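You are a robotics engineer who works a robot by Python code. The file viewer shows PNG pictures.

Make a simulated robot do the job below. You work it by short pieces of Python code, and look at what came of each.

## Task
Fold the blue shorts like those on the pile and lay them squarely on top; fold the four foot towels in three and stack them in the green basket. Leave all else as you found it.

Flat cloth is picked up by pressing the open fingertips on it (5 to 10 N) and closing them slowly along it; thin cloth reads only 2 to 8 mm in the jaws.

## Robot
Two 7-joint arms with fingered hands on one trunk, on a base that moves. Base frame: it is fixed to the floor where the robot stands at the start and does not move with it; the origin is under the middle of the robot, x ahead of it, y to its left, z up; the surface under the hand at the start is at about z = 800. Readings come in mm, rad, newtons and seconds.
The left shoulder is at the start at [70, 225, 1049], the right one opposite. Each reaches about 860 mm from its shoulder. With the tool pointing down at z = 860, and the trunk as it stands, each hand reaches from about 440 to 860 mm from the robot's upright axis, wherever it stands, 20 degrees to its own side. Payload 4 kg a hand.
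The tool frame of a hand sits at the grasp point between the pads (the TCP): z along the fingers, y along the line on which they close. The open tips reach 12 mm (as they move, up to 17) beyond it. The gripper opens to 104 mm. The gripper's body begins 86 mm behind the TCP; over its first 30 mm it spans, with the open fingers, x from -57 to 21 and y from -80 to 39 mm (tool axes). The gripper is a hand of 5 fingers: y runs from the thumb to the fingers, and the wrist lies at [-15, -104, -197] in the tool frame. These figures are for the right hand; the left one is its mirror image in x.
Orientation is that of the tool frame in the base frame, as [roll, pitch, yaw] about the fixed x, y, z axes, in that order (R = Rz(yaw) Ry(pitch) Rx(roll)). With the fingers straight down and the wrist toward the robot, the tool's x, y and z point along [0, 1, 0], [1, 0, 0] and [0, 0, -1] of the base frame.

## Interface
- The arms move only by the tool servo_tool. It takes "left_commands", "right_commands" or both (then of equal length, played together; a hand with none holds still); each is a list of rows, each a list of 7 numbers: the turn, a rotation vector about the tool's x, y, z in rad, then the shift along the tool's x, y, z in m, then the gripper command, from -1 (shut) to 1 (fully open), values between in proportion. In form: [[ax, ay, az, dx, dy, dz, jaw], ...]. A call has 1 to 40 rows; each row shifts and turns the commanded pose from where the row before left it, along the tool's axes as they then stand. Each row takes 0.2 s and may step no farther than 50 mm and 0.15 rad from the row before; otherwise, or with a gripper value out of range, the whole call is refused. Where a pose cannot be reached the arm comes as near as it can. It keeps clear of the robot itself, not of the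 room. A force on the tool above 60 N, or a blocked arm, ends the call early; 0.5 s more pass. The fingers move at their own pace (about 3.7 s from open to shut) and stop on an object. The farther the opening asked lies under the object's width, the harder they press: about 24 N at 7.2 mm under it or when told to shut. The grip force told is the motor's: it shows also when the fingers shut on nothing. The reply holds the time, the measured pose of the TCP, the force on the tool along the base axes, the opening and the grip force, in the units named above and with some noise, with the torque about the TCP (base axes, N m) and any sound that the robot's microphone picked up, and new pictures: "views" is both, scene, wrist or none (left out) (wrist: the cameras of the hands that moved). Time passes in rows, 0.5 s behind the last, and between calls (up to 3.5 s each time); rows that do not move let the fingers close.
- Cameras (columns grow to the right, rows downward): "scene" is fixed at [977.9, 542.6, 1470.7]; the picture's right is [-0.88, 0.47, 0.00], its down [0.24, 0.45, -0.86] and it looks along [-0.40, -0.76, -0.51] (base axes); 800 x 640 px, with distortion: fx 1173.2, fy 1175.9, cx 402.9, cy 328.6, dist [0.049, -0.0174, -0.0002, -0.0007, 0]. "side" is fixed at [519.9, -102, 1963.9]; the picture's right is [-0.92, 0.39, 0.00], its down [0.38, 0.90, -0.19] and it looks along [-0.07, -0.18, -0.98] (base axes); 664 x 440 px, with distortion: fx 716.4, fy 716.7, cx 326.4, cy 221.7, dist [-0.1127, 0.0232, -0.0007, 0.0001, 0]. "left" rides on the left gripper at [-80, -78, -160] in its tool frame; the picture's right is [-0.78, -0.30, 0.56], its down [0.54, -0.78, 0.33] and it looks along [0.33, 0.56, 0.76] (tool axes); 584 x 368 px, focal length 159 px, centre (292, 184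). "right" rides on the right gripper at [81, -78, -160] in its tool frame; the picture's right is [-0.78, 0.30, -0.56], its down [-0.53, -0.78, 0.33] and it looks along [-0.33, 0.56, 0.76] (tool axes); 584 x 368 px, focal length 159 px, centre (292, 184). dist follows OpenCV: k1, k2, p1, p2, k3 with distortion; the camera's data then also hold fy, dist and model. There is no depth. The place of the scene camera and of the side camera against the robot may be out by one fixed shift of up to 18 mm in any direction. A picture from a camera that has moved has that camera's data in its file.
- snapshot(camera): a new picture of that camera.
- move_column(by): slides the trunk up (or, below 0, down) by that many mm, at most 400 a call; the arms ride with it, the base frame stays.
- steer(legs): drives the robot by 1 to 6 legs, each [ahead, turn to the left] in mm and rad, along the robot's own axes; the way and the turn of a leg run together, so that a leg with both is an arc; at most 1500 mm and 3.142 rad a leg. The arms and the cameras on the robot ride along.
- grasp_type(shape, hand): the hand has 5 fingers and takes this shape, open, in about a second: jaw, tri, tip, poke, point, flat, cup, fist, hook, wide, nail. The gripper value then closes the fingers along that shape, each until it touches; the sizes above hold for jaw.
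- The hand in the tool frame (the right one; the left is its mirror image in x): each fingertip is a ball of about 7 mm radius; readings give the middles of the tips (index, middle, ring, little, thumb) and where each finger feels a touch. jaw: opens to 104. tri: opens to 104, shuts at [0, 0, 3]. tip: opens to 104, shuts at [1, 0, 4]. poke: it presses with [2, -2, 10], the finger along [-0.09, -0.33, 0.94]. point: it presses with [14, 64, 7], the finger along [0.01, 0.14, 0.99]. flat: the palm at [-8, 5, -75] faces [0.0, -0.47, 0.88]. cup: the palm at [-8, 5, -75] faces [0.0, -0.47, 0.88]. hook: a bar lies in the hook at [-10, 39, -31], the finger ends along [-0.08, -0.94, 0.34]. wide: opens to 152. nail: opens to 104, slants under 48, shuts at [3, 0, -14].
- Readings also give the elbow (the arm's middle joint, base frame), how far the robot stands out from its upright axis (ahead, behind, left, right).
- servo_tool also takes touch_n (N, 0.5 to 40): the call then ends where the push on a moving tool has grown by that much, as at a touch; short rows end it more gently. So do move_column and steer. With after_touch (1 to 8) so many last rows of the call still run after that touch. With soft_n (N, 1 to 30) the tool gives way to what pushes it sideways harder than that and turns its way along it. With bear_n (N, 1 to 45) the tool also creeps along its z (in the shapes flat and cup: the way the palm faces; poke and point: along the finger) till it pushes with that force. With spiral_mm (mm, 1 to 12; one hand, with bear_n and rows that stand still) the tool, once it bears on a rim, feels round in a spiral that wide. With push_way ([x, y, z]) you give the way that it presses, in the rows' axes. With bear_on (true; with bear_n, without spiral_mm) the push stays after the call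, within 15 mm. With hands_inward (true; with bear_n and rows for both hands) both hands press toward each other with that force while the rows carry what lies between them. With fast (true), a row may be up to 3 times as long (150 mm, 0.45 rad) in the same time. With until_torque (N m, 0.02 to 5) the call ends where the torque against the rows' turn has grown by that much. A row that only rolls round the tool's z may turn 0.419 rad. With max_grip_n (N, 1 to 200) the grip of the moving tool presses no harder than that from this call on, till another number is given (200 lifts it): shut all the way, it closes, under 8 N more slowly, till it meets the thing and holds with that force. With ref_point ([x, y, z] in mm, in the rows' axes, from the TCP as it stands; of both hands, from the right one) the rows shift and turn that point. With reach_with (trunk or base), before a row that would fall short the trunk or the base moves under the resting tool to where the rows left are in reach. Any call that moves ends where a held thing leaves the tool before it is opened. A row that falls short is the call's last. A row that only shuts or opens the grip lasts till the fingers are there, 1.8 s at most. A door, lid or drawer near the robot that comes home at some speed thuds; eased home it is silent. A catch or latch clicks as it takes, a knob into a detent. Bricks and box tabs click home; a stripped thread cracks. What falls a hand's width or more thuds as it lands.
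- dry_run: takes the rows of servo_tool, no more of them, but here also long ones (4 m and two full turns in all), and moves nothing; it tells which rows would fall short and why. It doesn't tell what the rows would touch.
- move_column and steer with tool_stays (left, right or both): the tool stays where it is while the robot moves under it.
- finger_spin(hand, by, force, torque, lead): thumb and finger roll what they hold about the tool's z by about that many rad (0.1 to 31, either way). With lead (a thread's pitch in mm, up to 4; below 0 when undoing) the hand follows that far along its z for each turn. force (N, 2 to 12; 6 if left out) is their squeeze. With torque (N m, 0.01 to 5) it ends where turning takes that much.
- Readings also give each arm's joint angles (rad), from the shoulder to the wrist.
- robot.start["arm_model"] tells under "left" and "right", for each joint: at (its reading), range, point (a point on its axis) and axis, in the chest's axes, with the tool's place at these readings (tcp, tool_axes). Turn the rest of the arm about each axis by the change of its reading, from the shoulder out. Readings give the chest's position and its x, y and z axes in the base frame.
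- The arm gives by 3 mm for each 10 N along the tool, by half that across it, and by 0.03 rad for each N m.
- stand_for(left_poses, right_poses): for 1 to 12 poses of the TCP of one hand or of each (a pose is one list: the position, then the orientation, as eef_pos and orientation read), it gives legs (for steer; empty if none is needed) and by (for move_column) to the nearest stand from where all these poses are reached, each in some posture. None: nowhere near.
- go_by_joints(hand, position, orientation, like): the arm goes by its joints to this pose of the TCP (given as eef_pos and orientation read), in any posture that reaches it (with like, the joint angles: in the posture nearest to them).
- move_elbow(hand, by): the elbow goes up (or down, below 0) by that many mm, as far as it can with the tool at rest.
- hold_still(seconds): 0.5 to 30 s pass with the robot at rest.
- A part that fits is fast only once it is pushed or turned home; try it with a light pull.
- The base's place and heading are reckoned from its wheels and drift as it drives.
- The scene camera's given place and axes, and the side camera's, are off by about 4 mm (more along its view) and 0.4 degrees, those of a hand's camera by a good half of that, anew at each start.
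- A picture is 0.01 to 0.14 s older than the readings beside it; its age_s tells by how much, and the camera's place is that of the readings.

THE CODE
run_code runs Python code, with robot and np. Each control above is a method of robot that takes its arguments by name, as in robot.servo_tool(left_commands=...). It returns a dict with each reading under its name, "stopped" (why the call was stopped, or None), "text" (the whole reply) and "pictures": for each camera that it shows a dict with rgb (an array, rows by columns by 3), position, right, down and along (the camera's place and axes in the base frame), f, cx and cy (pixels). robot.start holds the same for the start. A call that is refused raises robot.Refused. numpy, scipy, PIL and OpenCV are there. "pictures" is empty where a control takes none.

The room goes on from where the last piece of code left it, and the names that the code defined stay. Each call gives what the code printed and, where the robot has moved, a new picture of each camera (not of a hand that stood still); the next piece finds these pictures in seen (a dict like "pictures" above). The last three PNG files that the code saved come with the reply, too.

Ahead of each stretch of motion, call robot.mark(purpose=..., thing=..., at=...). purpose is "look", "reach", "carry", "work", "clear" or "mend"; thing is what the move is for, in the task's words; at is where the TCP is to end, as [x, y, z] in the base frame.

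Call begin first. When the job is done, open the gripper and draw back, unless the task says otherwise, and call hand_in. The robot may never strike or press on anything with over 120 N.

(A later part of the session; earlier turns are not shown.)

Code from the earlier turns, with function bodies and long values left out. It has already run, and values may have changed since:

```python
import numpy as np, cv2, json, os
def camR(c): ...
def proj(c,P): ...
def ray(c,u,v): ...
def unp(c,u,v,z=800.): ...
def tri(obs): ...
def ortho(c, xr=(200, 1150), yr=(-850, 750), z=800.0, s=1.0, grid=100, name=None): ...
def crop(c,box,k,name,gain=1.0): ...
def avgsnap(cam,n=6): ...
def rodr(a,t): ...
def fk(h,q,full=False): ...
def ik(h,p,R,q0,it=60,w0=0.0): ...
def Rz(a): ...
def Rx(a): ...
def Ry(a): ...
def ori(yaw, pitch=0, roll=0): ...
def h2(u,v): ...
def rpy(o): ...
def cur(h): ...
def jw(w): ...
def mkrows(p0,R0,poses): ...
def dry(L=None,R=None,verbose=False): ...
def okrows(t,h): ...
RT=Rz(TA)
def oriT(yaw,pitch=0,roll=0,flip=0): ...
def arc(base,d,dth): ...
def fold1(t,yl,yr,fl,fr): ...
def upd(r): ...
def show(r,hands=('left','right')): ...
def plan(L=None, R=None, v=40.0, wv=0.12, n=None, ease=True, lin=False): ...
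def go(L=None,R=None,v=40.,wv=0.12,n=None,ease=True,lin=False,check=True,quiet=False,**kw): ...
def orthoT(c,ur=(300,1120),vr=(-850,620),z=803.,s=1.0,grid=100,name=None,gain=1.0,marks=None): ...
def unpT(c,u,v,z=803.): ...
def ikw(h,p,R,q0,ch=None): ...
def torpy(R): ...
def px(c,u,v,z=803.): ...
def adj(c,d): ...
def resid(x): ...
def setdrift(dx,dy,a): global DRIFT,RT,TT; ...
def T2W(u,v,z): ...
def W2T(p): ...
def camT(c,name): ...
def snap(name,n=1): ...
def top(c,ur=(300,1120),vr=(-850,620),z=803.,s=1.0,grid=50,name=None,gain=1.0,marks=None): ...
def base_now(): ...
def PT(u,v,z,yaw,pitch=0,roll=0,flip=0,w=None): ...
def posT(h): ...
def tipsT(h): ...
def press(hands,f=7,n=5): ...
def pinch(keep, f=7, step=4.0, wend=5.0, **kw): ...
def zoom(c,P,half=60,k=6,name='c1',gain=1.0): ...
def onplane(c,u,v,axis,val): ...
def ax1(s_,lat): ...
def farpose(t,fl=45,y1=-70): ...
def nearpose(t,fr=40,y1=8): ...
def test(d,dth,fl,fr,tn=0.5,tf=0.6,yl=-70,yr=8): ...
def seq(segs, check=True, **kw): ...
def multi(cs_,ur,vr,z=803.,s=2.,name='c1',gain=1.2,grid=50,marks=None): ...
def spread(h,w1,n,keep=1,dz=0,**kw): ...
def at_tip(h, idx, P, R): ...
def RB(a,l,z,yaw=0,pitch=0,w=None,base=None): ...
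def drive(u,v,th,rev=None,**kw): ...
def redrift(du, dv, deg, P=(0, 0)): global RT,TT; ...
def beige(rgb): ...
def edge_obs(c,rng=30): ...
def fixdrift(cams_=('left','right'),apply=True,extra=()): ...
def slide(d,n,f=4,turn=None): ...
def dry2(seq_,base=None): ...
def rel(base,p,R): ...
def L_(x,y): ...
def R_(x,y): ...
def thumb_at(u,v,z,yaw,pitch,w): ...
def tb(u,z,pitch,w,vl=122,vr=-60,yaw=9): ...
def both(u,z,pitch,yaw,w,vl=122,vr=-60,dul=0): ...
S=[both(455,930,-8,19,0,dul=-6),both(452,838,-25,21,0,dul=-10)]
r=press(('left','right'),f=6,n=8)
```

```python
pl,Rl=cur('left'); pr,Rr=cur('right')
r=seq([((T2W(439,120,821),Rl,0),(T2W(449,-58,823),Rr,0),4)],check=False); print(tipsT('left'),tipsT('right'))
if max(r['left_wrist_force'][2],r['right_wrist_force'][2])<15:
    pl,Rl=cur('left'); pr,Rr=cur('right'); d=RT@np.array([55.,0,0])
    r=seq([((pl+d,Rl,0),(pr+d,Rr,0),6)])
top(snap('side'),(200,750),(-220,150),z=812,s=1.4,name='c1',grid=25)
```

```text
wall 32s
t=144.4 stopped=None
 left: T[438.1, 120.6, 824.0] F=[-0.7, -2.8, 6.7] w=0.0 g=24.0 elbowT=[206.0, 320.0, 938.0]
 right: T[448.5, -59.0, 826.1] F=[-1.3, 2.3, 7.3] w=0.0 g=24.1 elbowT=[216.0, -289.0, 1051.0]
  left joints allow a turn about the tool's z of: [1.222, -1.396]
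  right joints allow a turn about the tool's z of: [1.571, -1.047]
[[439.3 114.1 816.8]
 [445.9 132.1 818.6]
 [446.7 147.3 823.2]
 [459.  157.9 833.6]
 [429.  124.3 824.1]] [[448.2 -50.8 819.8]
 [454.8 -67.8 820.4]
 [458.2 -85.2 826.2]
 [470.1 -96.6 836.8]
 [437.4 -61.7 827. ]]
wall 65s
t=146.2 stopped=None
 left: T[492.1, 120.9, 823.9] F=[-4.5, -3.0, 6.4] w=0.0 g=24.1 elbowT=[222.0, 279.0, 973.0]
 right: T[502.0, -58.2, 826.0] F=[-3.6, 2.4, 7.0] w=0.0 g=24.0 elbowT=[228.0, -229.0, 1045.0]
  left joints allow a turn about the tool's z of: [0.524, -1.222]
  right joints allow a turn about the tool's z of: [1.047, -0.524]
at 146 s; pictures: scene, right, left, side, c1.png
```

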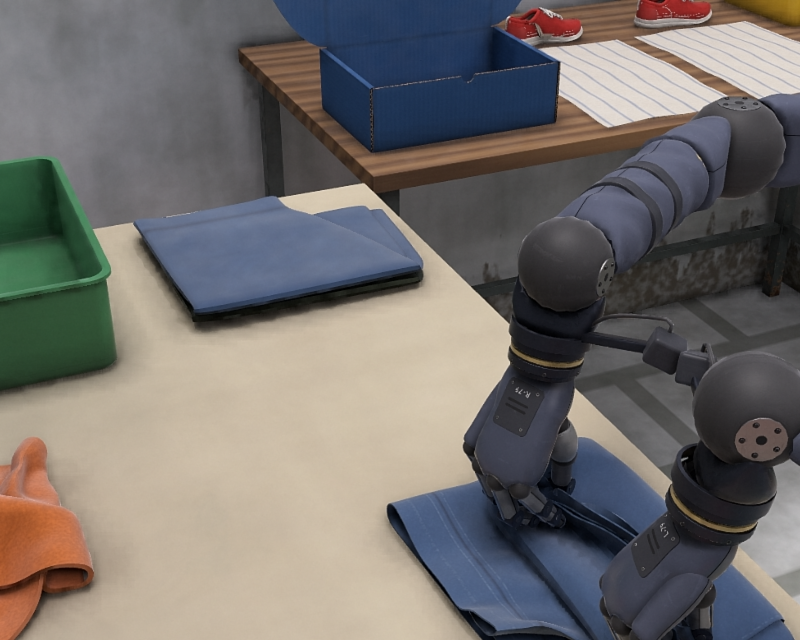

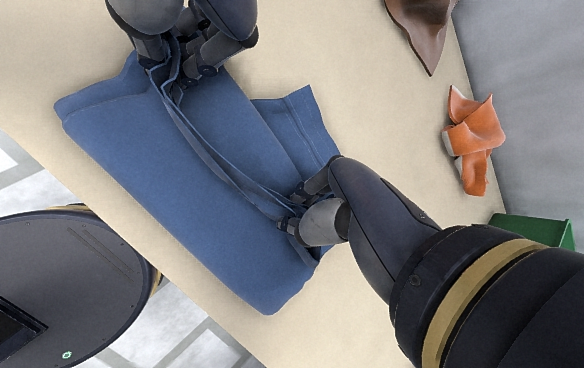

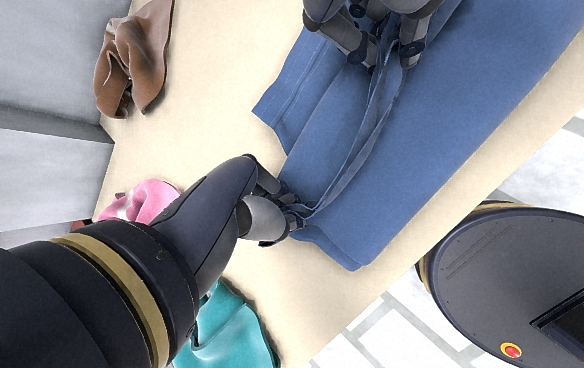

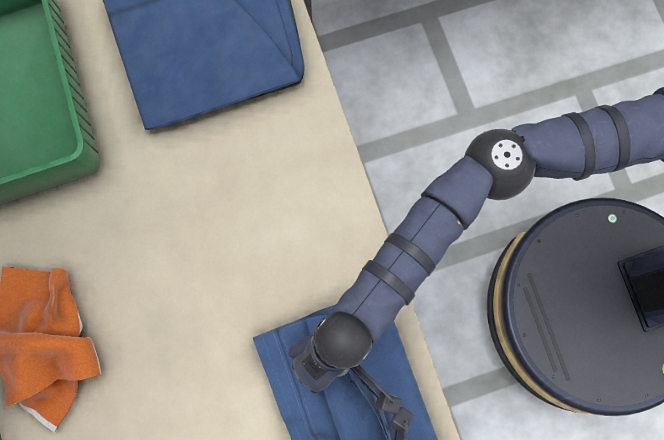

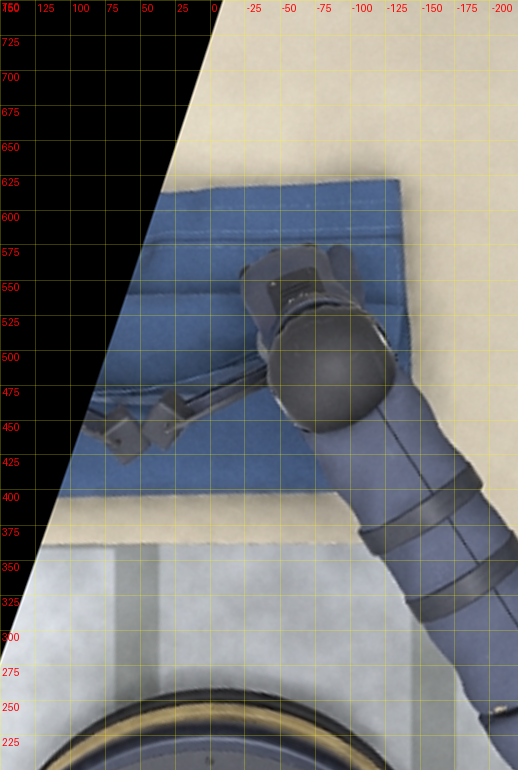

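```python
def both(u,z,pitch,yaw,w,vl=120,vr=-58,dul=0):
    return PT(u+dul,vl,z,-yaw,pitch,w=w),PT(u,vr,z,yaw,pitch,w=w)
S=[both(485,880,-18,20,0,dul=-8),both(420,965,-8,19,0,dul=-6),both(355,978,-8,19,0,dul=-6)]
r=go(L=[a for a,b in S],R=[b for a,b in S],v=24,wv=0.1)
c=snap('scene'); crop(c,(380,330,800,640),2,'c2',1.3)
S=[both(385,932,-18,20,0,dul=-8),both(440,888,-25,22,0,dul=-10)]
r=go(L=[a for a,b in S],R=[b for a,b in S],v=20,wv=0.1)
top(snap('side'),(280,700),(-220,150),z=812,s=1.4,name='c1',grid=25)
```

```text
rows 12, wall 101s; err {'left': [-9.2, 7.4, -2.9], 'right': [-7.9, 7.0, -4.0]}
t=150.3 stopped=None
 left: T[350.4, 120.0, 975.1] F=[-1.4, -0.2, -1.7] w=0.0 g=24.1 elbowT=[193.0, 407.0, 1022.0]
 right: T[357.7, -58.4, 974.0] F=[0.7, -0.3, 0.1] w=0.0 g=24.4 elbowT=[165.0, -374.0, 1123.0]
  left joints allow a turn about the tool's z of: [2.269, -2.443]
  right joints allow a turn about the tool's z of: [2.269, -2.269]
rows 9, wall 46s; err {'left': [-10.6, 6.7, 0.7], 'right': [-10.3, 7.3, -0.2]}
t=153.1 stopped=None
 left: T[430.0, 119.3, 888.7] F=[-0.9, -2.9, 1.0] w=0.0 g=23.7 elbowT=[215.0, 348.0, 1016.0]
 right: T[440.2, -58.1, 887.8] F=[-1.1, 0.8, -0.3] w=0.0 g=24.2 elbowT=[213.0, -293.0, 1082.0]
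  left joints allow a turn about the tool's z of: [1.222, -1.396]
  right joints allow a turn about the tool's z of: [1.571, -1.222]
at 153 s; pictures: scene, right, left, side, c2.png, c1.png
```

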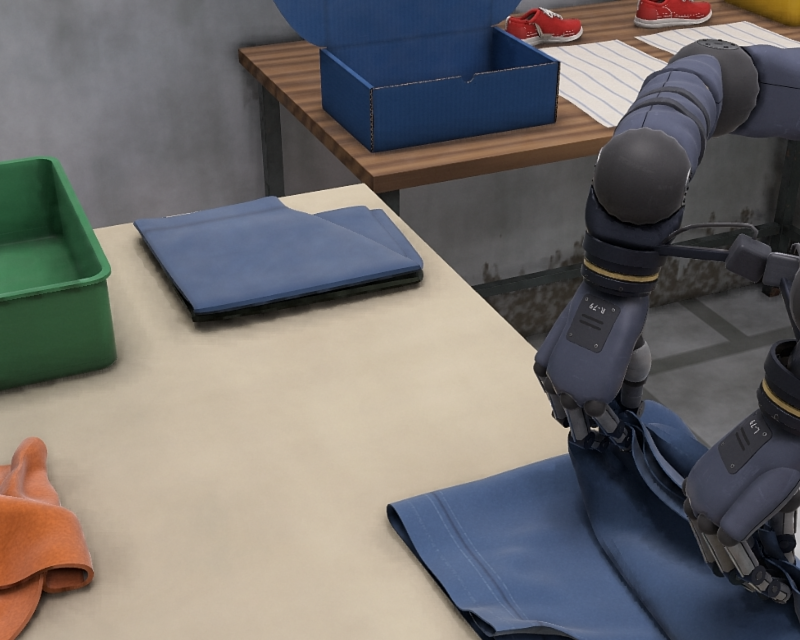

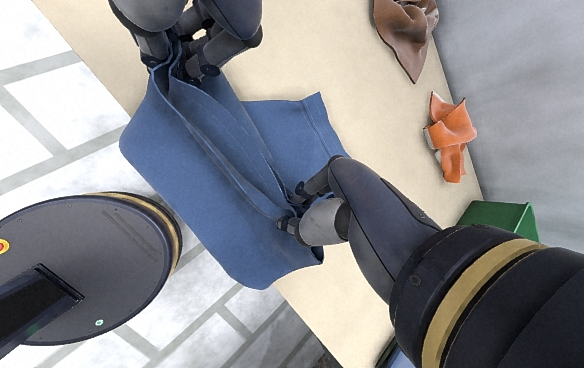

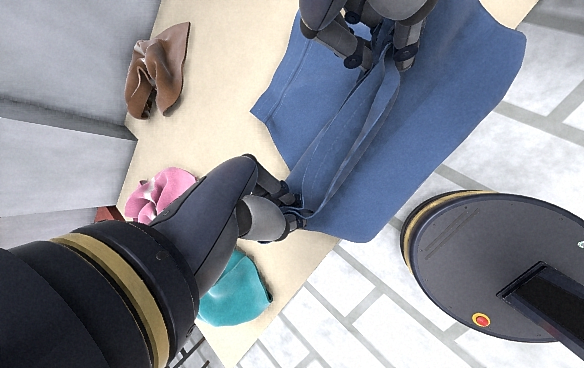

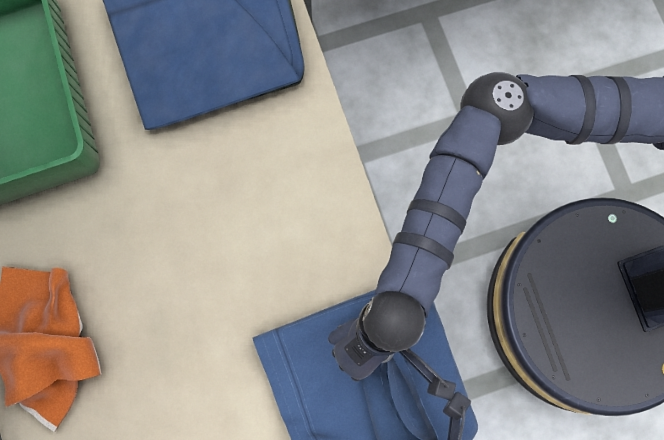

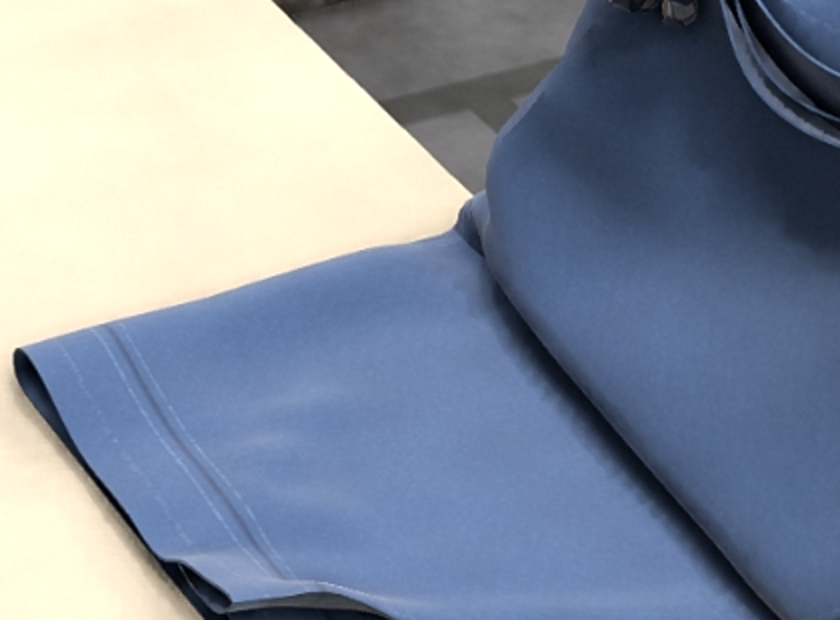

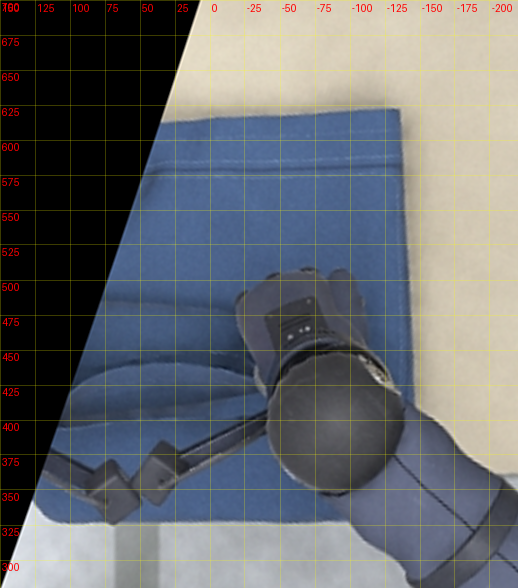

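```python
S=[both(400,950,-12,20,0,dul=-8),both(330,972,0,19,0,dul=-6),both(285,962,4,19,0,dul=-6)]
r=go(L=[a for a,b in S],R=[b for a,b in S],v=24,wv=0.1)
c=snap('scene'); crop(c,(380,280,800,640),2,'c2',1.3)
top(snap('side'),(230,700),(-220,150),z=812,s=1.4,name='c1',grid=25)
```

```text
rows 11, wall 61s; err {'left': [-9.5, 8.6, -0.2], 'right': [-10.4, 8.0, 0.7]}
t=156.0 stopped=None
 left: T[280.1, 121.2, 961.8] F=[-1.4, -0.1, 0.3] w=0.0 g=23.5 elbowT=[164.0, 452.0, 1014.0]
 right: T[285.2, -57.3, 962.7] F=[0.3, -0.2, -0.1] w=0.0 g=24.3 elbowT=[135.0, -415.0, 1116.0]
  left joints allow a turn about the tool's z of: [3.84, -2.618]
  right joints allow a turn about the tool's z of: [2.618, -3.84]
at 157 s; pictures: scene, right, left, side, c2.png, c1.png
```

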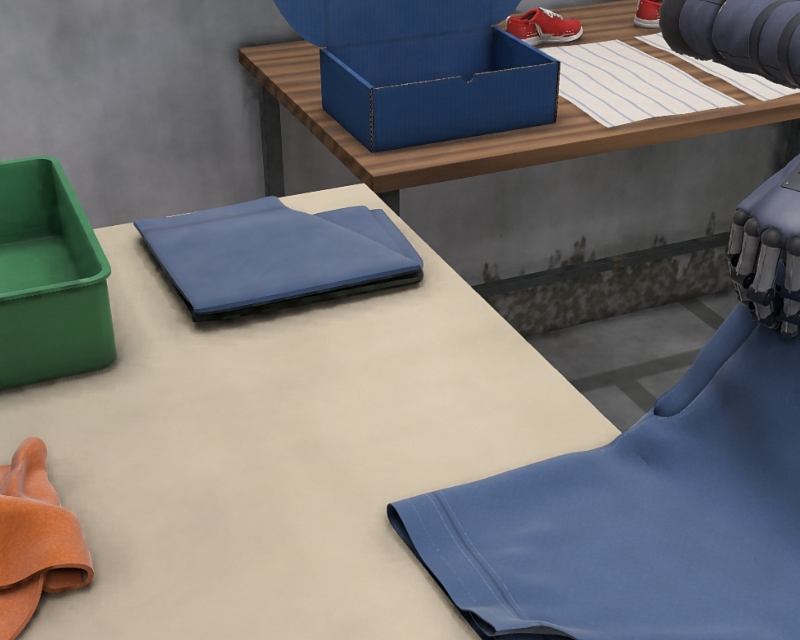

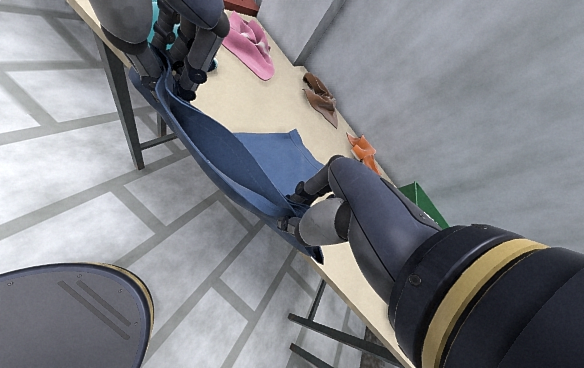

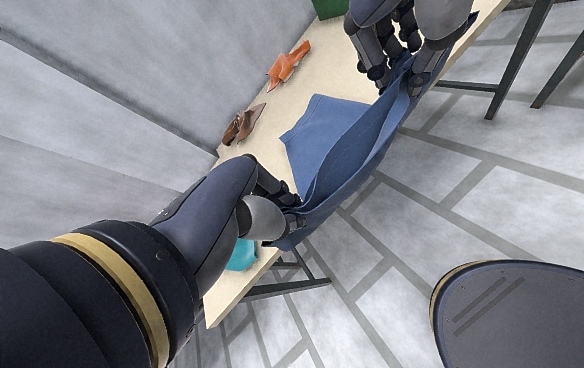

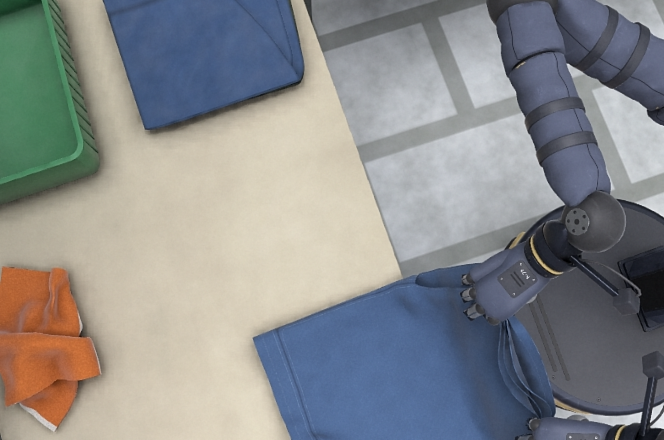

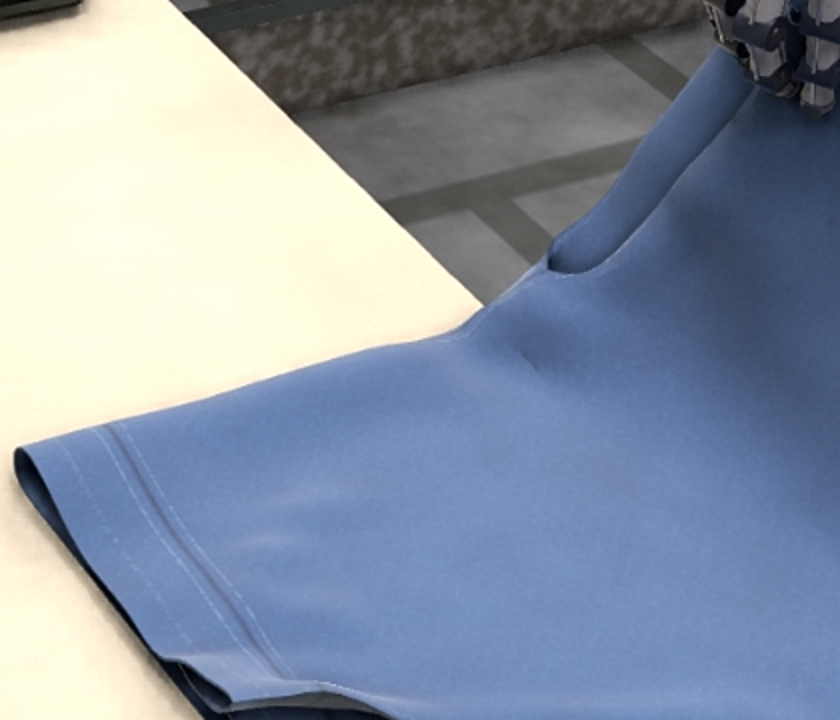

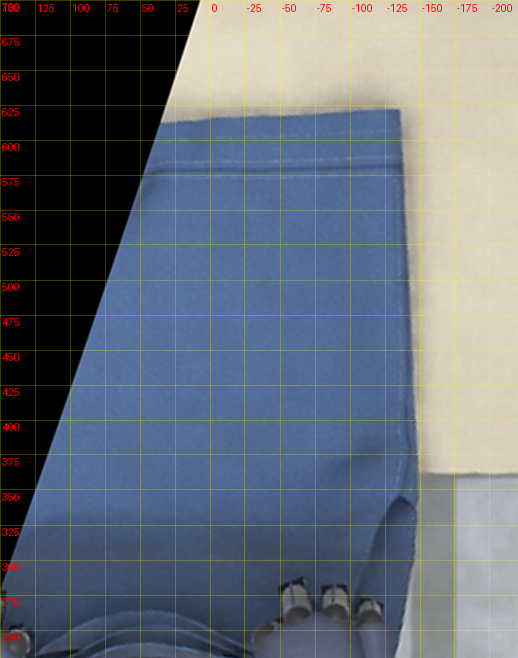

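```python
S=[both(315,945,-14,20,0,dul=-6),both(362,922,-24,22,0,dul=-8),both(420,895,-25,22,0,dul=-10)]
r=go(L=[a for a,b in S],R=[b for a,b in S],v=18,wv=0.1)
c=snap('scene'); crop(c,(380,330,800,640),2,'c2',1.3)
top(snap('side'),(230,700),(-220,150),z=812,s=1.4,name='c1',grid=25)
```

```text
rows 12, wall 67s; err {'left': [-11.5, 7.4, 0.4], 'right': [-10.6, 7.9, -0.2]}
t=159.5 stopped=None
 left: T[409.1, 120.1, 895.4] F=[-3.0, -1.5, 0.0] w=0.0 g=24.1 elbowT=[212.0, 365.0, 1027.0]
 right: T[420.0, -57.5, 894.8] F=[-0.9, 0.2, -0.9] w=0.0 g=24.2 elbowT=[207.0, -306.0, 1091.0]
  left joints allow a turn about the tool's z of: [1.396, -1.396]
  right joints allow a turn about the tool's z of: [1.745, -1.396]
at 160 s; pictures: scene, right, left, side, c2.png, c1.png
```

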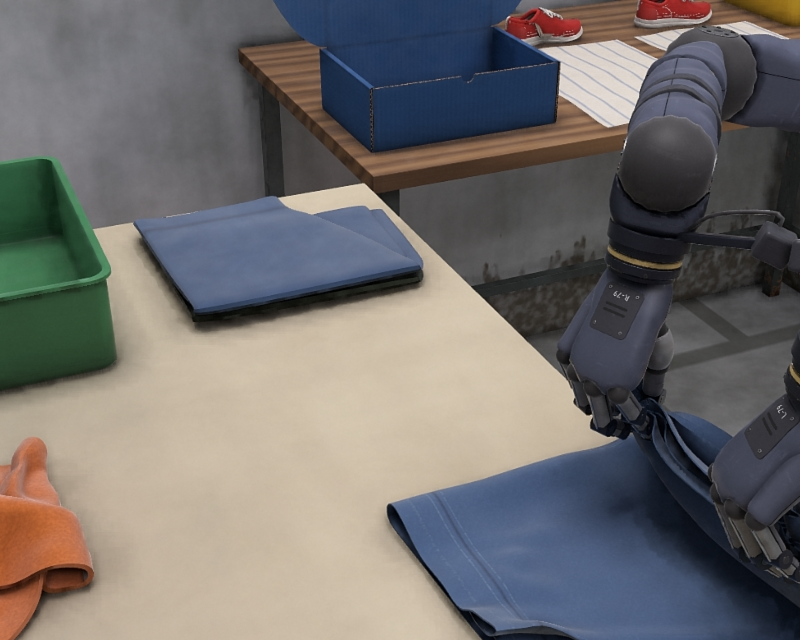

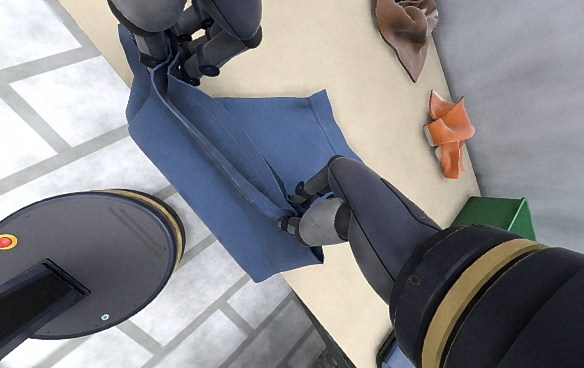

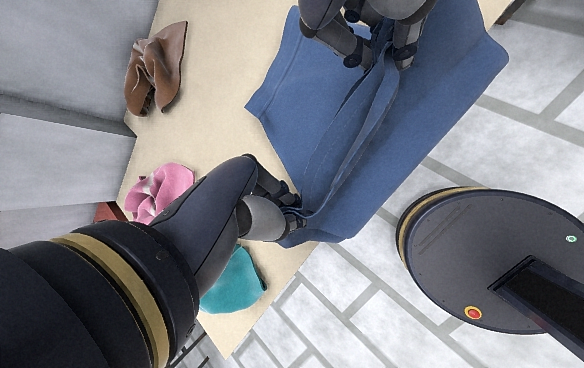

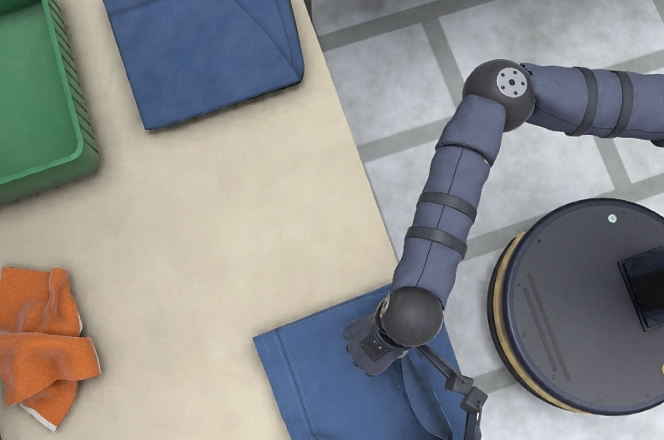

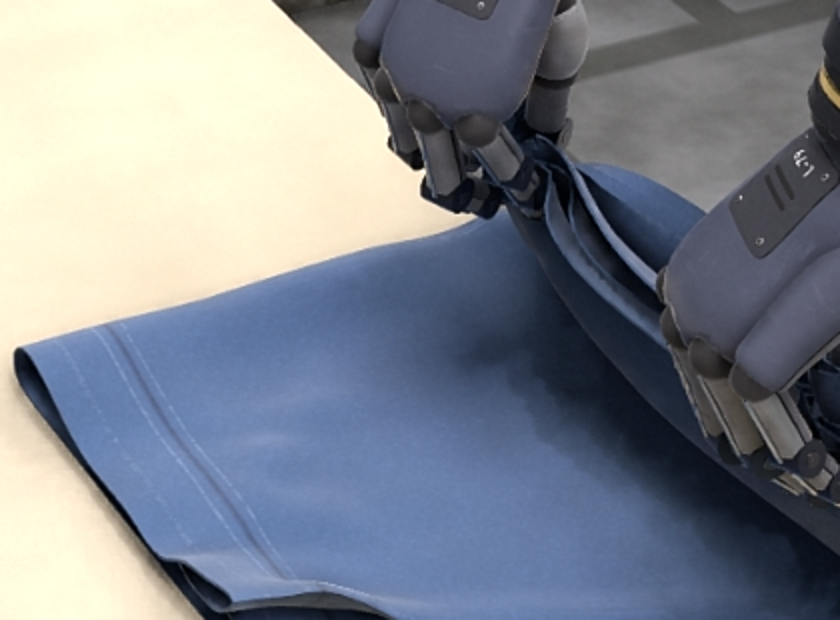

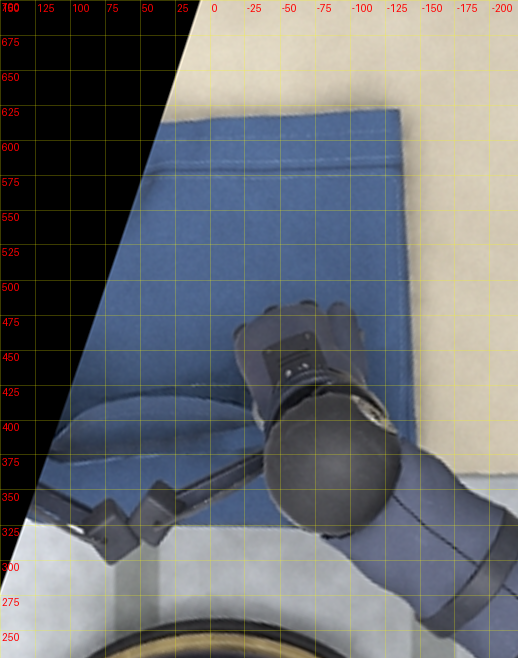

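```python
S=[both(468,872,-25,22,0,dul=-10),both(500,843,-25,22,0,dul=-10)]
r=go(L=[a for a,b in S],R=[b for a,b in S],v=16,wv=0.1)
c=snap('scene'); crop(c,(380,330,800,640),2,'c2',1.3)
multi([snap('side'),snap('left'),snap('right')],(300,660),(-180,200),z=815,s=1.3,grid=25)
```

```text
rows 9, wall 57s; err {'left': [-10.1, 7.4, -0.7], 'right': [-10.8, 8.4, -0.5]}
t=161.9 stopped=None
 left: T[490.5, 120.1, 842.3] F=[-2.6, -0.4, 0.6] w=0.0 g=24.0 elbowT=[226.0, 303.0, 1018.0]
 right: T[499.8, -57.0, 842.5] F=[-0.9, 0.3, -0.7] w=0.0 g=24.1 elbowT=[227.0, -232.0, 1057.0]
  left joints allow a turn about the tool's z of: [0.524, -1.222]
  right joints allow a turn about the tool's z of: [1.047, -0.524]
at 163 s; pictures: scene, right, left, side, c2.png, c1.png
```

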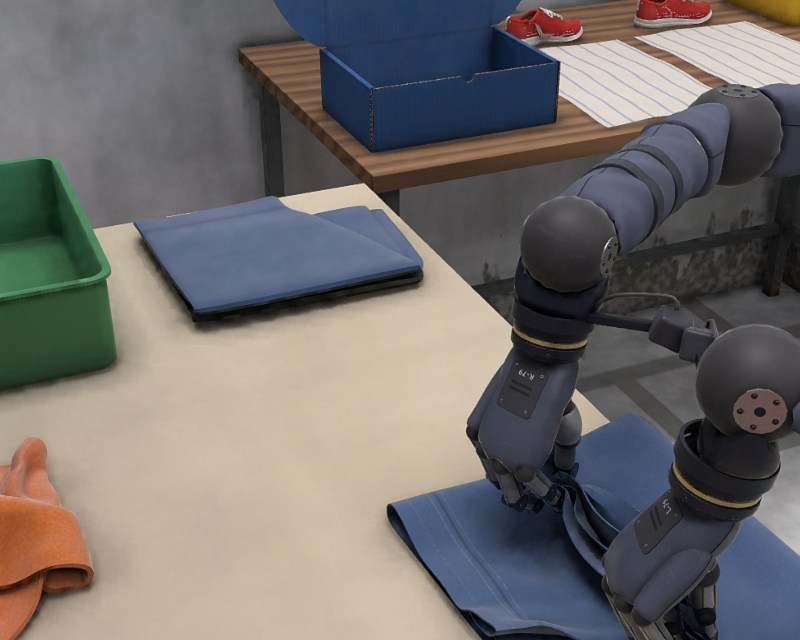

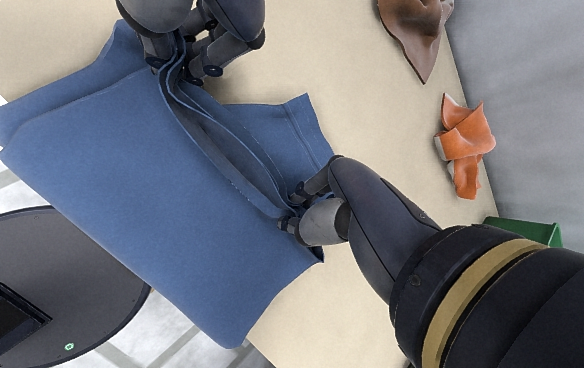

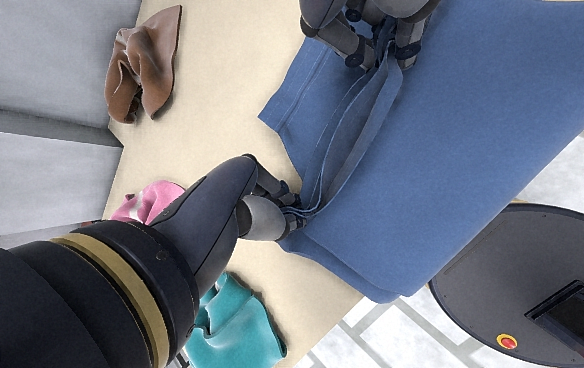

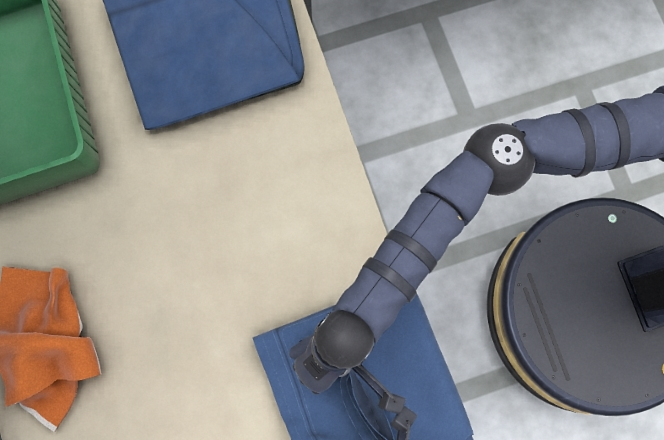

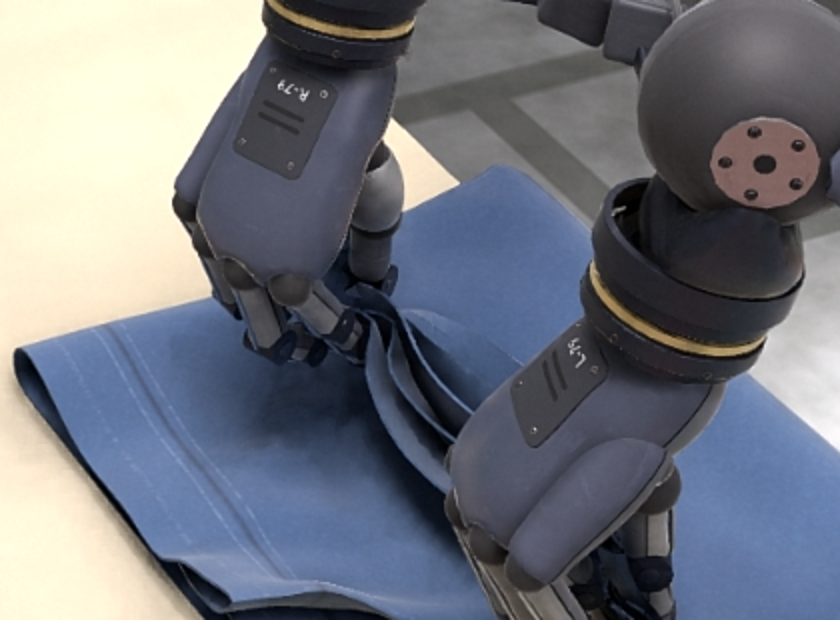

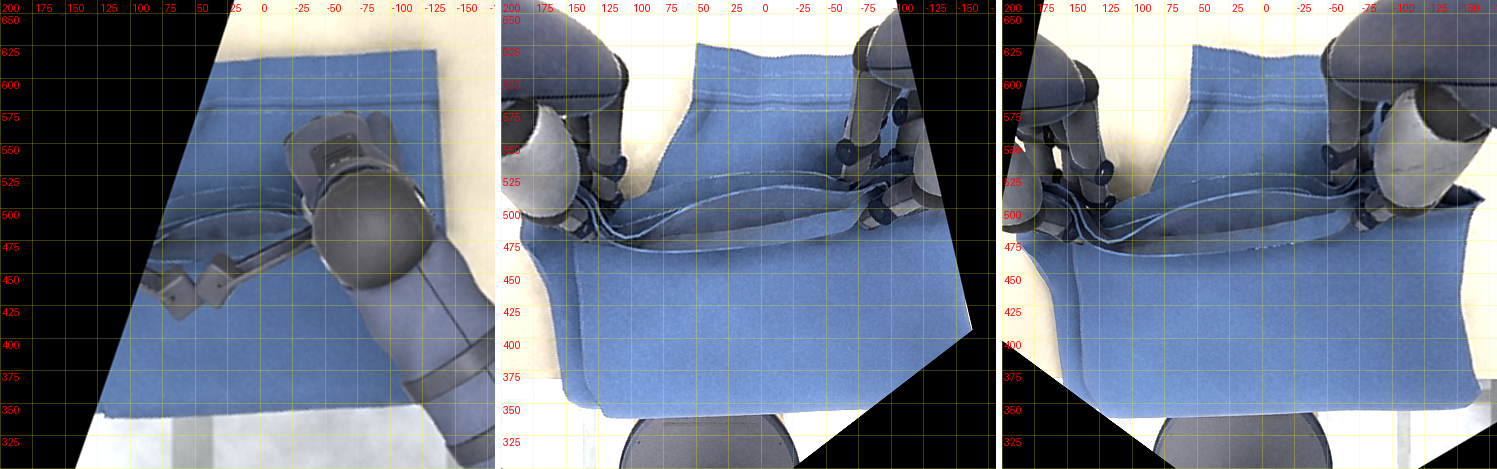

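```python
robot.mark(purpose='clear',thing='blue shorts',at=T2W(560,120,900).round().tolist())
def tb2(ul,ur,z,pitch,w,yaw=20): return thumb_at(ul,122,z,-yaw,pitch,w),thumb_at(ur,-59,z,yaw,pitch,w)
r=seq([(*tb2(486,495,843,-16,24),4),(*tb2(505,512,839,-6,40),3),(*tb2(545,550,838,0,50),4),(*tb2(540,545,880,4,60),3),(*tb2(470,475,930,10,70),3)])
c=snap('scene'); crop(c,(380,380,800,640),2.2,'c2',1.3)
multi([snap('side'),snap('left'),snap('right')],(300,660),(-180,200),z=815,s=1.3,grid=25)
```

```text
wall 53s
t=167.1 stopped=None
 left: T[508.3, 107.6, 941.0] F=[-2.7, -1.3, 1.0] w=69.2 g=0.0 elbowT=[198.0, 395.0, 1017.0]
 right: T[512.9, -44.9, 940.9] F=[-1.2, -0.5, 0.6] w=68.8 g=0.0 elbowT=[191.0, -342.0, 1093.0]
  left joints allow a turn about the tool's z of: [1.571, -2.094]
  right joints allow a turn about the tool's z of: [2.094, -1.571]
at 167 s; pictures: scene, right, left, side, c2.png, c1.png
```

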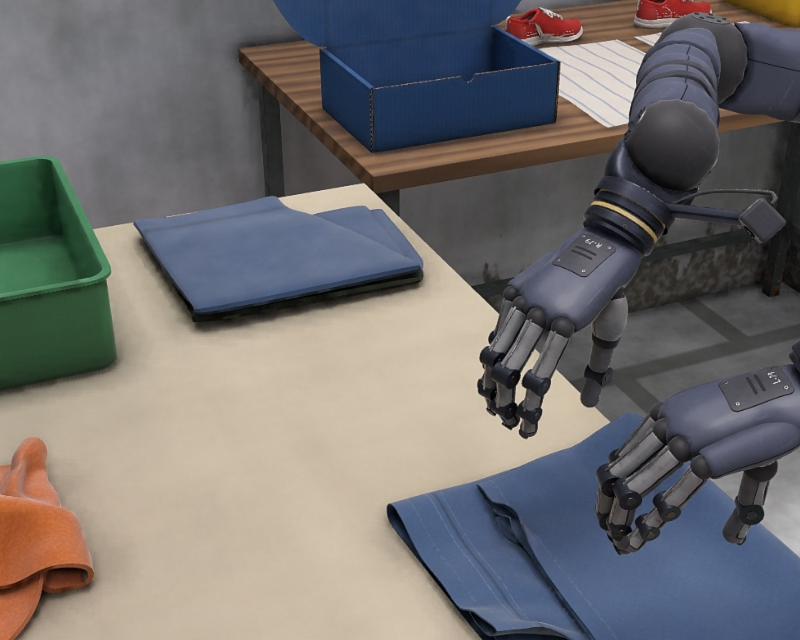

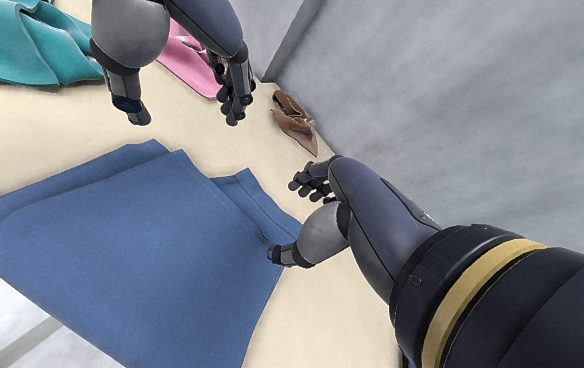

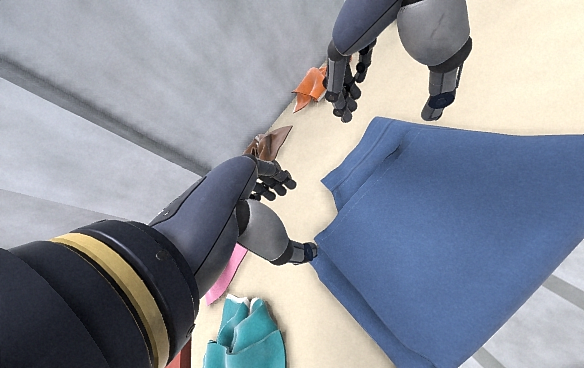

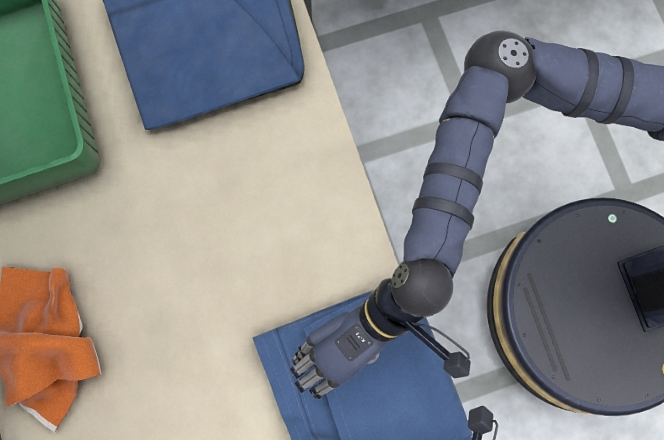

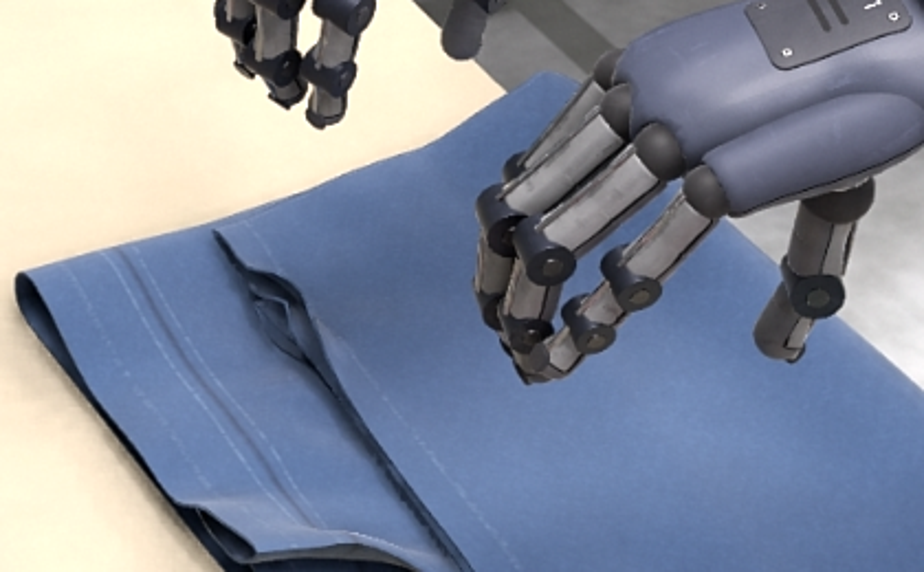

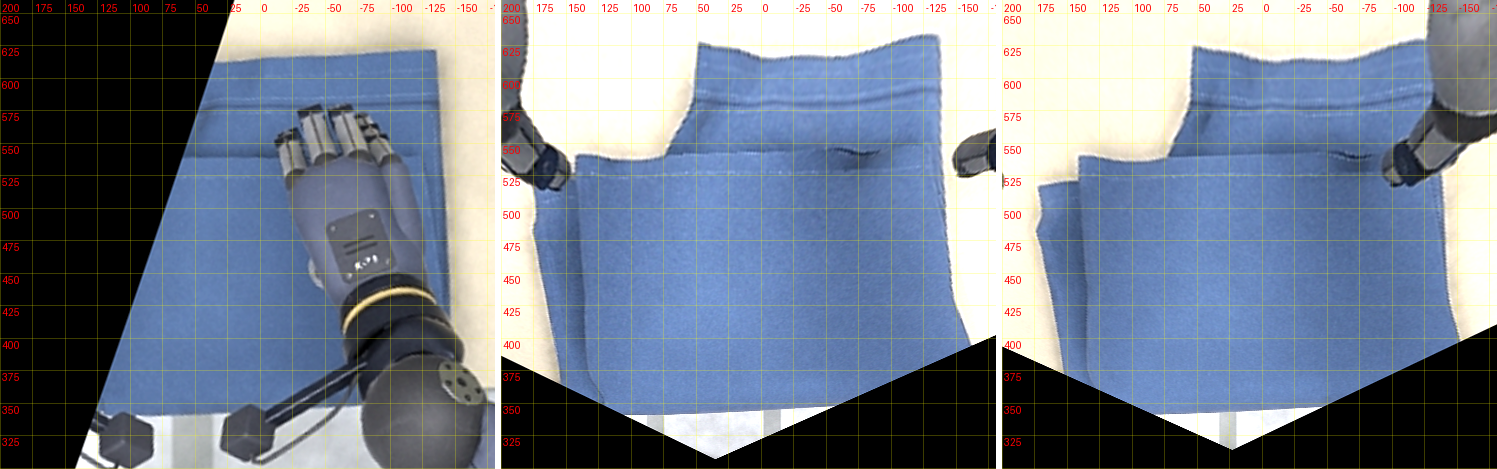

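```python
cs=snap('side',3); c=snap('scene',3)
print('pile corners', tri([(cs,146,129.5),(c,195,311)]), tri([(cs,302,79),(c,420,266)]))
multi([cs,c],(370,730),(-840,-490),z=826,s=2,grid=25,gain=1.3)
def rel(base,p,R):
    b=T2W(base[0],base[1],base[3] if len(base)>3 else 0); Rb=RT@Rz(np.radians(base[2]))
    n=base_now(); bn=T2W(n[0],n[1],0); Rn=RT@Rz(np.radians(n[2]))
    return bn+Rn@Rb.T@(np.array(p)-b), Rn@Rb.T@R
def lay(v,z,pitch,dy=12,w=0): return PT(445,v,z,90-dy,pitch,w=w),PT(665,v,z,90+dy,pitch,w=w)
for b in [(70,-600,20,100),(70,-620,35,100),(40,-620,35,150),(90,-640,45,100)]:
    pre=(RB(560,110,1000+b[3],-10,0,0,base=b[:3]),RB(560,-110,1000+b[3],10,0,0,base=b[:3]))
    S=[pre,lay(-700,1110,-10),lay(-790,1100,-15),lay(-745,995,-22),lay(-690,940,-25),lay(-548,855,-30),lay(-520,900,-25)]
    print(b,dry2(S,b))
```

```text
pile corners (array([ 689.47456355, -519.80813895,  825.27878128]), [array([-0.7, -0.1]), array([1. , 0.2])]) (array([ 414.38621426, -523.06688043,  823.62547313]), [array([-1.8, -0.3]), array([2.6, 0.3])])
(70, -600, 20, 100) left hand would fall short: row 2, 3, 4, 5 (row 2: the arm would meet the robot's body; short by 80.0 mm and 0.244 rad; another posture of the arm reaches the last pose; 
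(70, -620, 35, 100) left hand would fall short: row 2, 3, 4, 5, 6 (row 2: the arm would meet the robot's body; short by 135.0 mm and 0.262 rad; another posture of the arm reaches the last po
(40, -620, 35, 150) left hand would fall short: row 2, 3, 4, 5, 6 (row 2: the arm would meet the robot's body; short by 136.0 mm and 0.262 rad; another posture of the arm reaches the last po
(90, -640, 45, 100) left hand would fall short: row 2, 3, 4, 5, 6 (row 2: the arm would meet the robot's body; short by 158.0 mm and 0.227 rad; another posture of the arm reaches the last po
at 167 s; pictures: scene, side, c1.png
```

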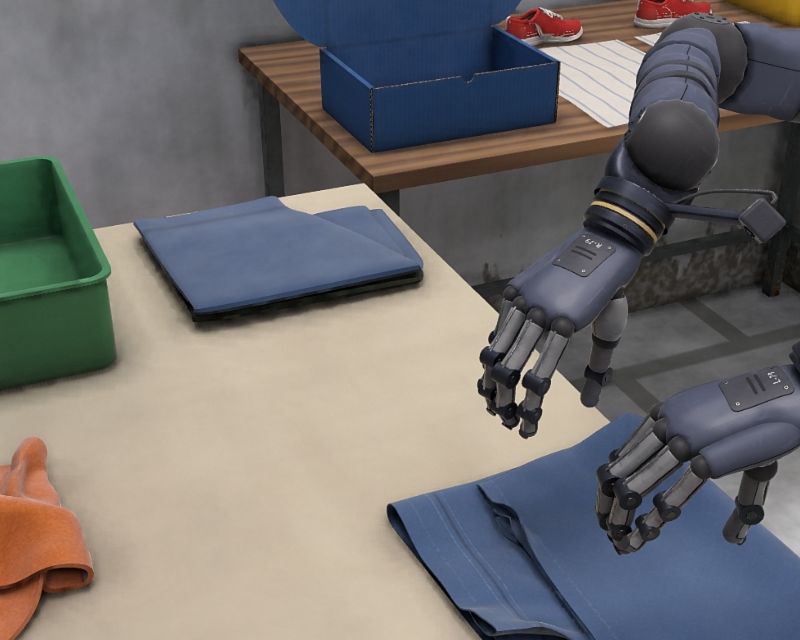

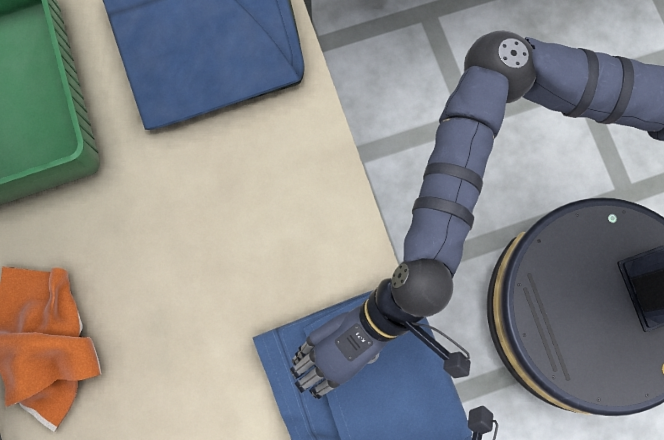

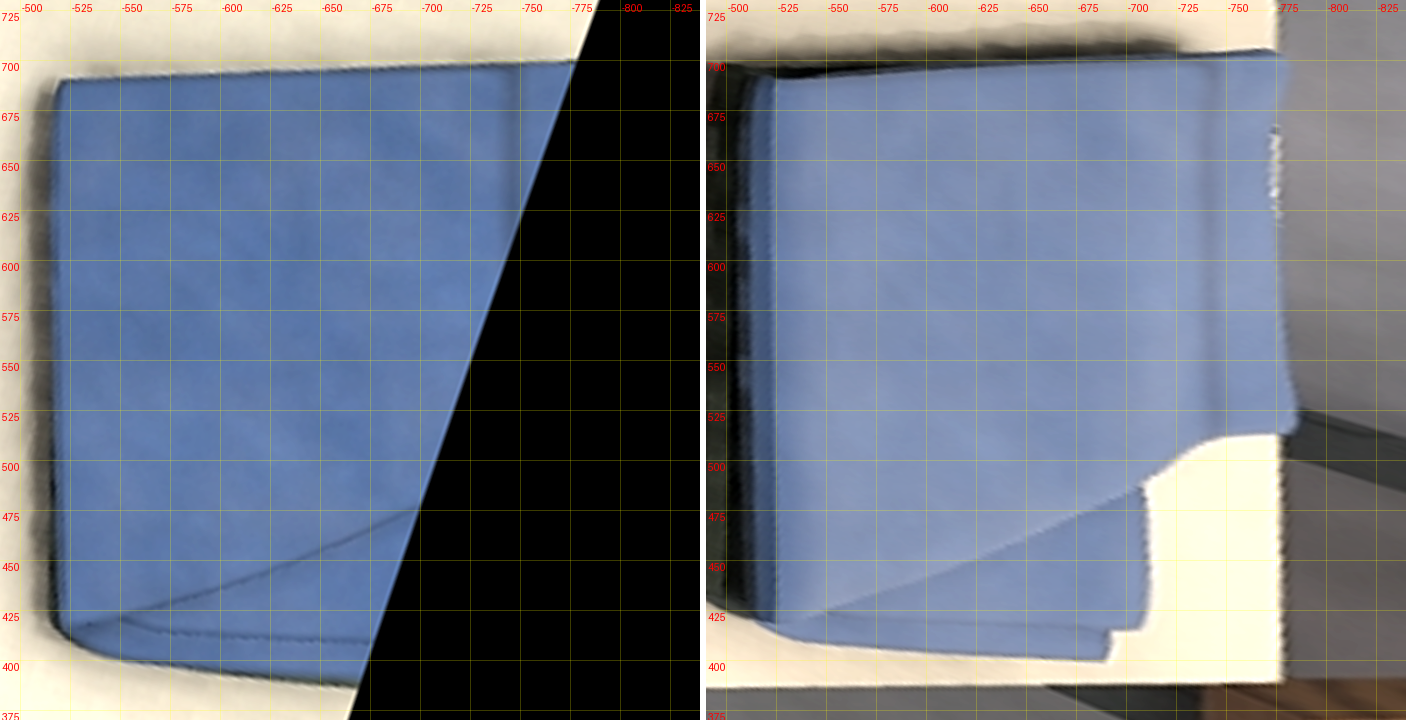

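```python
for b in [(70,-600,0,100),(80,-620,0,130),(90,-600,-8,100),(100,-620,5,100),(60,-620,0,80)]:
    pre=(RB(560,110,1000+b[3],-10,0,0,base=b[:3]),RB(560,-110,1000+b[3],10,0,0,base=b[:3]))
    S=[pre,lay(-620,1105,-25,8),lay(-765,1095,-28,8),lay(-735,995,-30,8),lay(-680,940,-32,8),lay(-546,858,-35,8),lay(-515,890,-35,8)]
    print(b,dry2(S,b))
```

```text
(70, -600, 0, 100) every row is in reach
(80, -620, 0, 130) left hand would fall short: row 6 (row 6: joint 3, 7 at its end (1 is at the shoulder); short by 30.0 mm and 0.017 rad; another posture of the arm reaches the last pose;  | right hand would fall short: row 7 (row 7: the arm would meet the robot's body; short by 19.0 mm and 0.0 rad; no clear posture reaches the last pose from here; it does wi
(90, -600, -8, 100) left hand would fall short: row 6, 7 (row 6: joint 3, 7 at its end (1 is at the shoulder); short by 54.0 mm and 0.017 rad; another posture of the arm reaches the last pos | right hand would fall short: row 6, 7 (row 6: the arm would meet the robot's body; short by 18.0 mm and 0.0 rad; no clear posture reaches the last pose from here; it does
(100, -620, 5, 100) every row is in reach
(60, -620, 0, 80) right hand would fall short: row 7 (row 7: the arm would meet the robot's body; short by 45.0 mm and 0.0 rad; no clear posture reaches the last pose from here; it does wi
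at 167 s; pictures: scene, side
```

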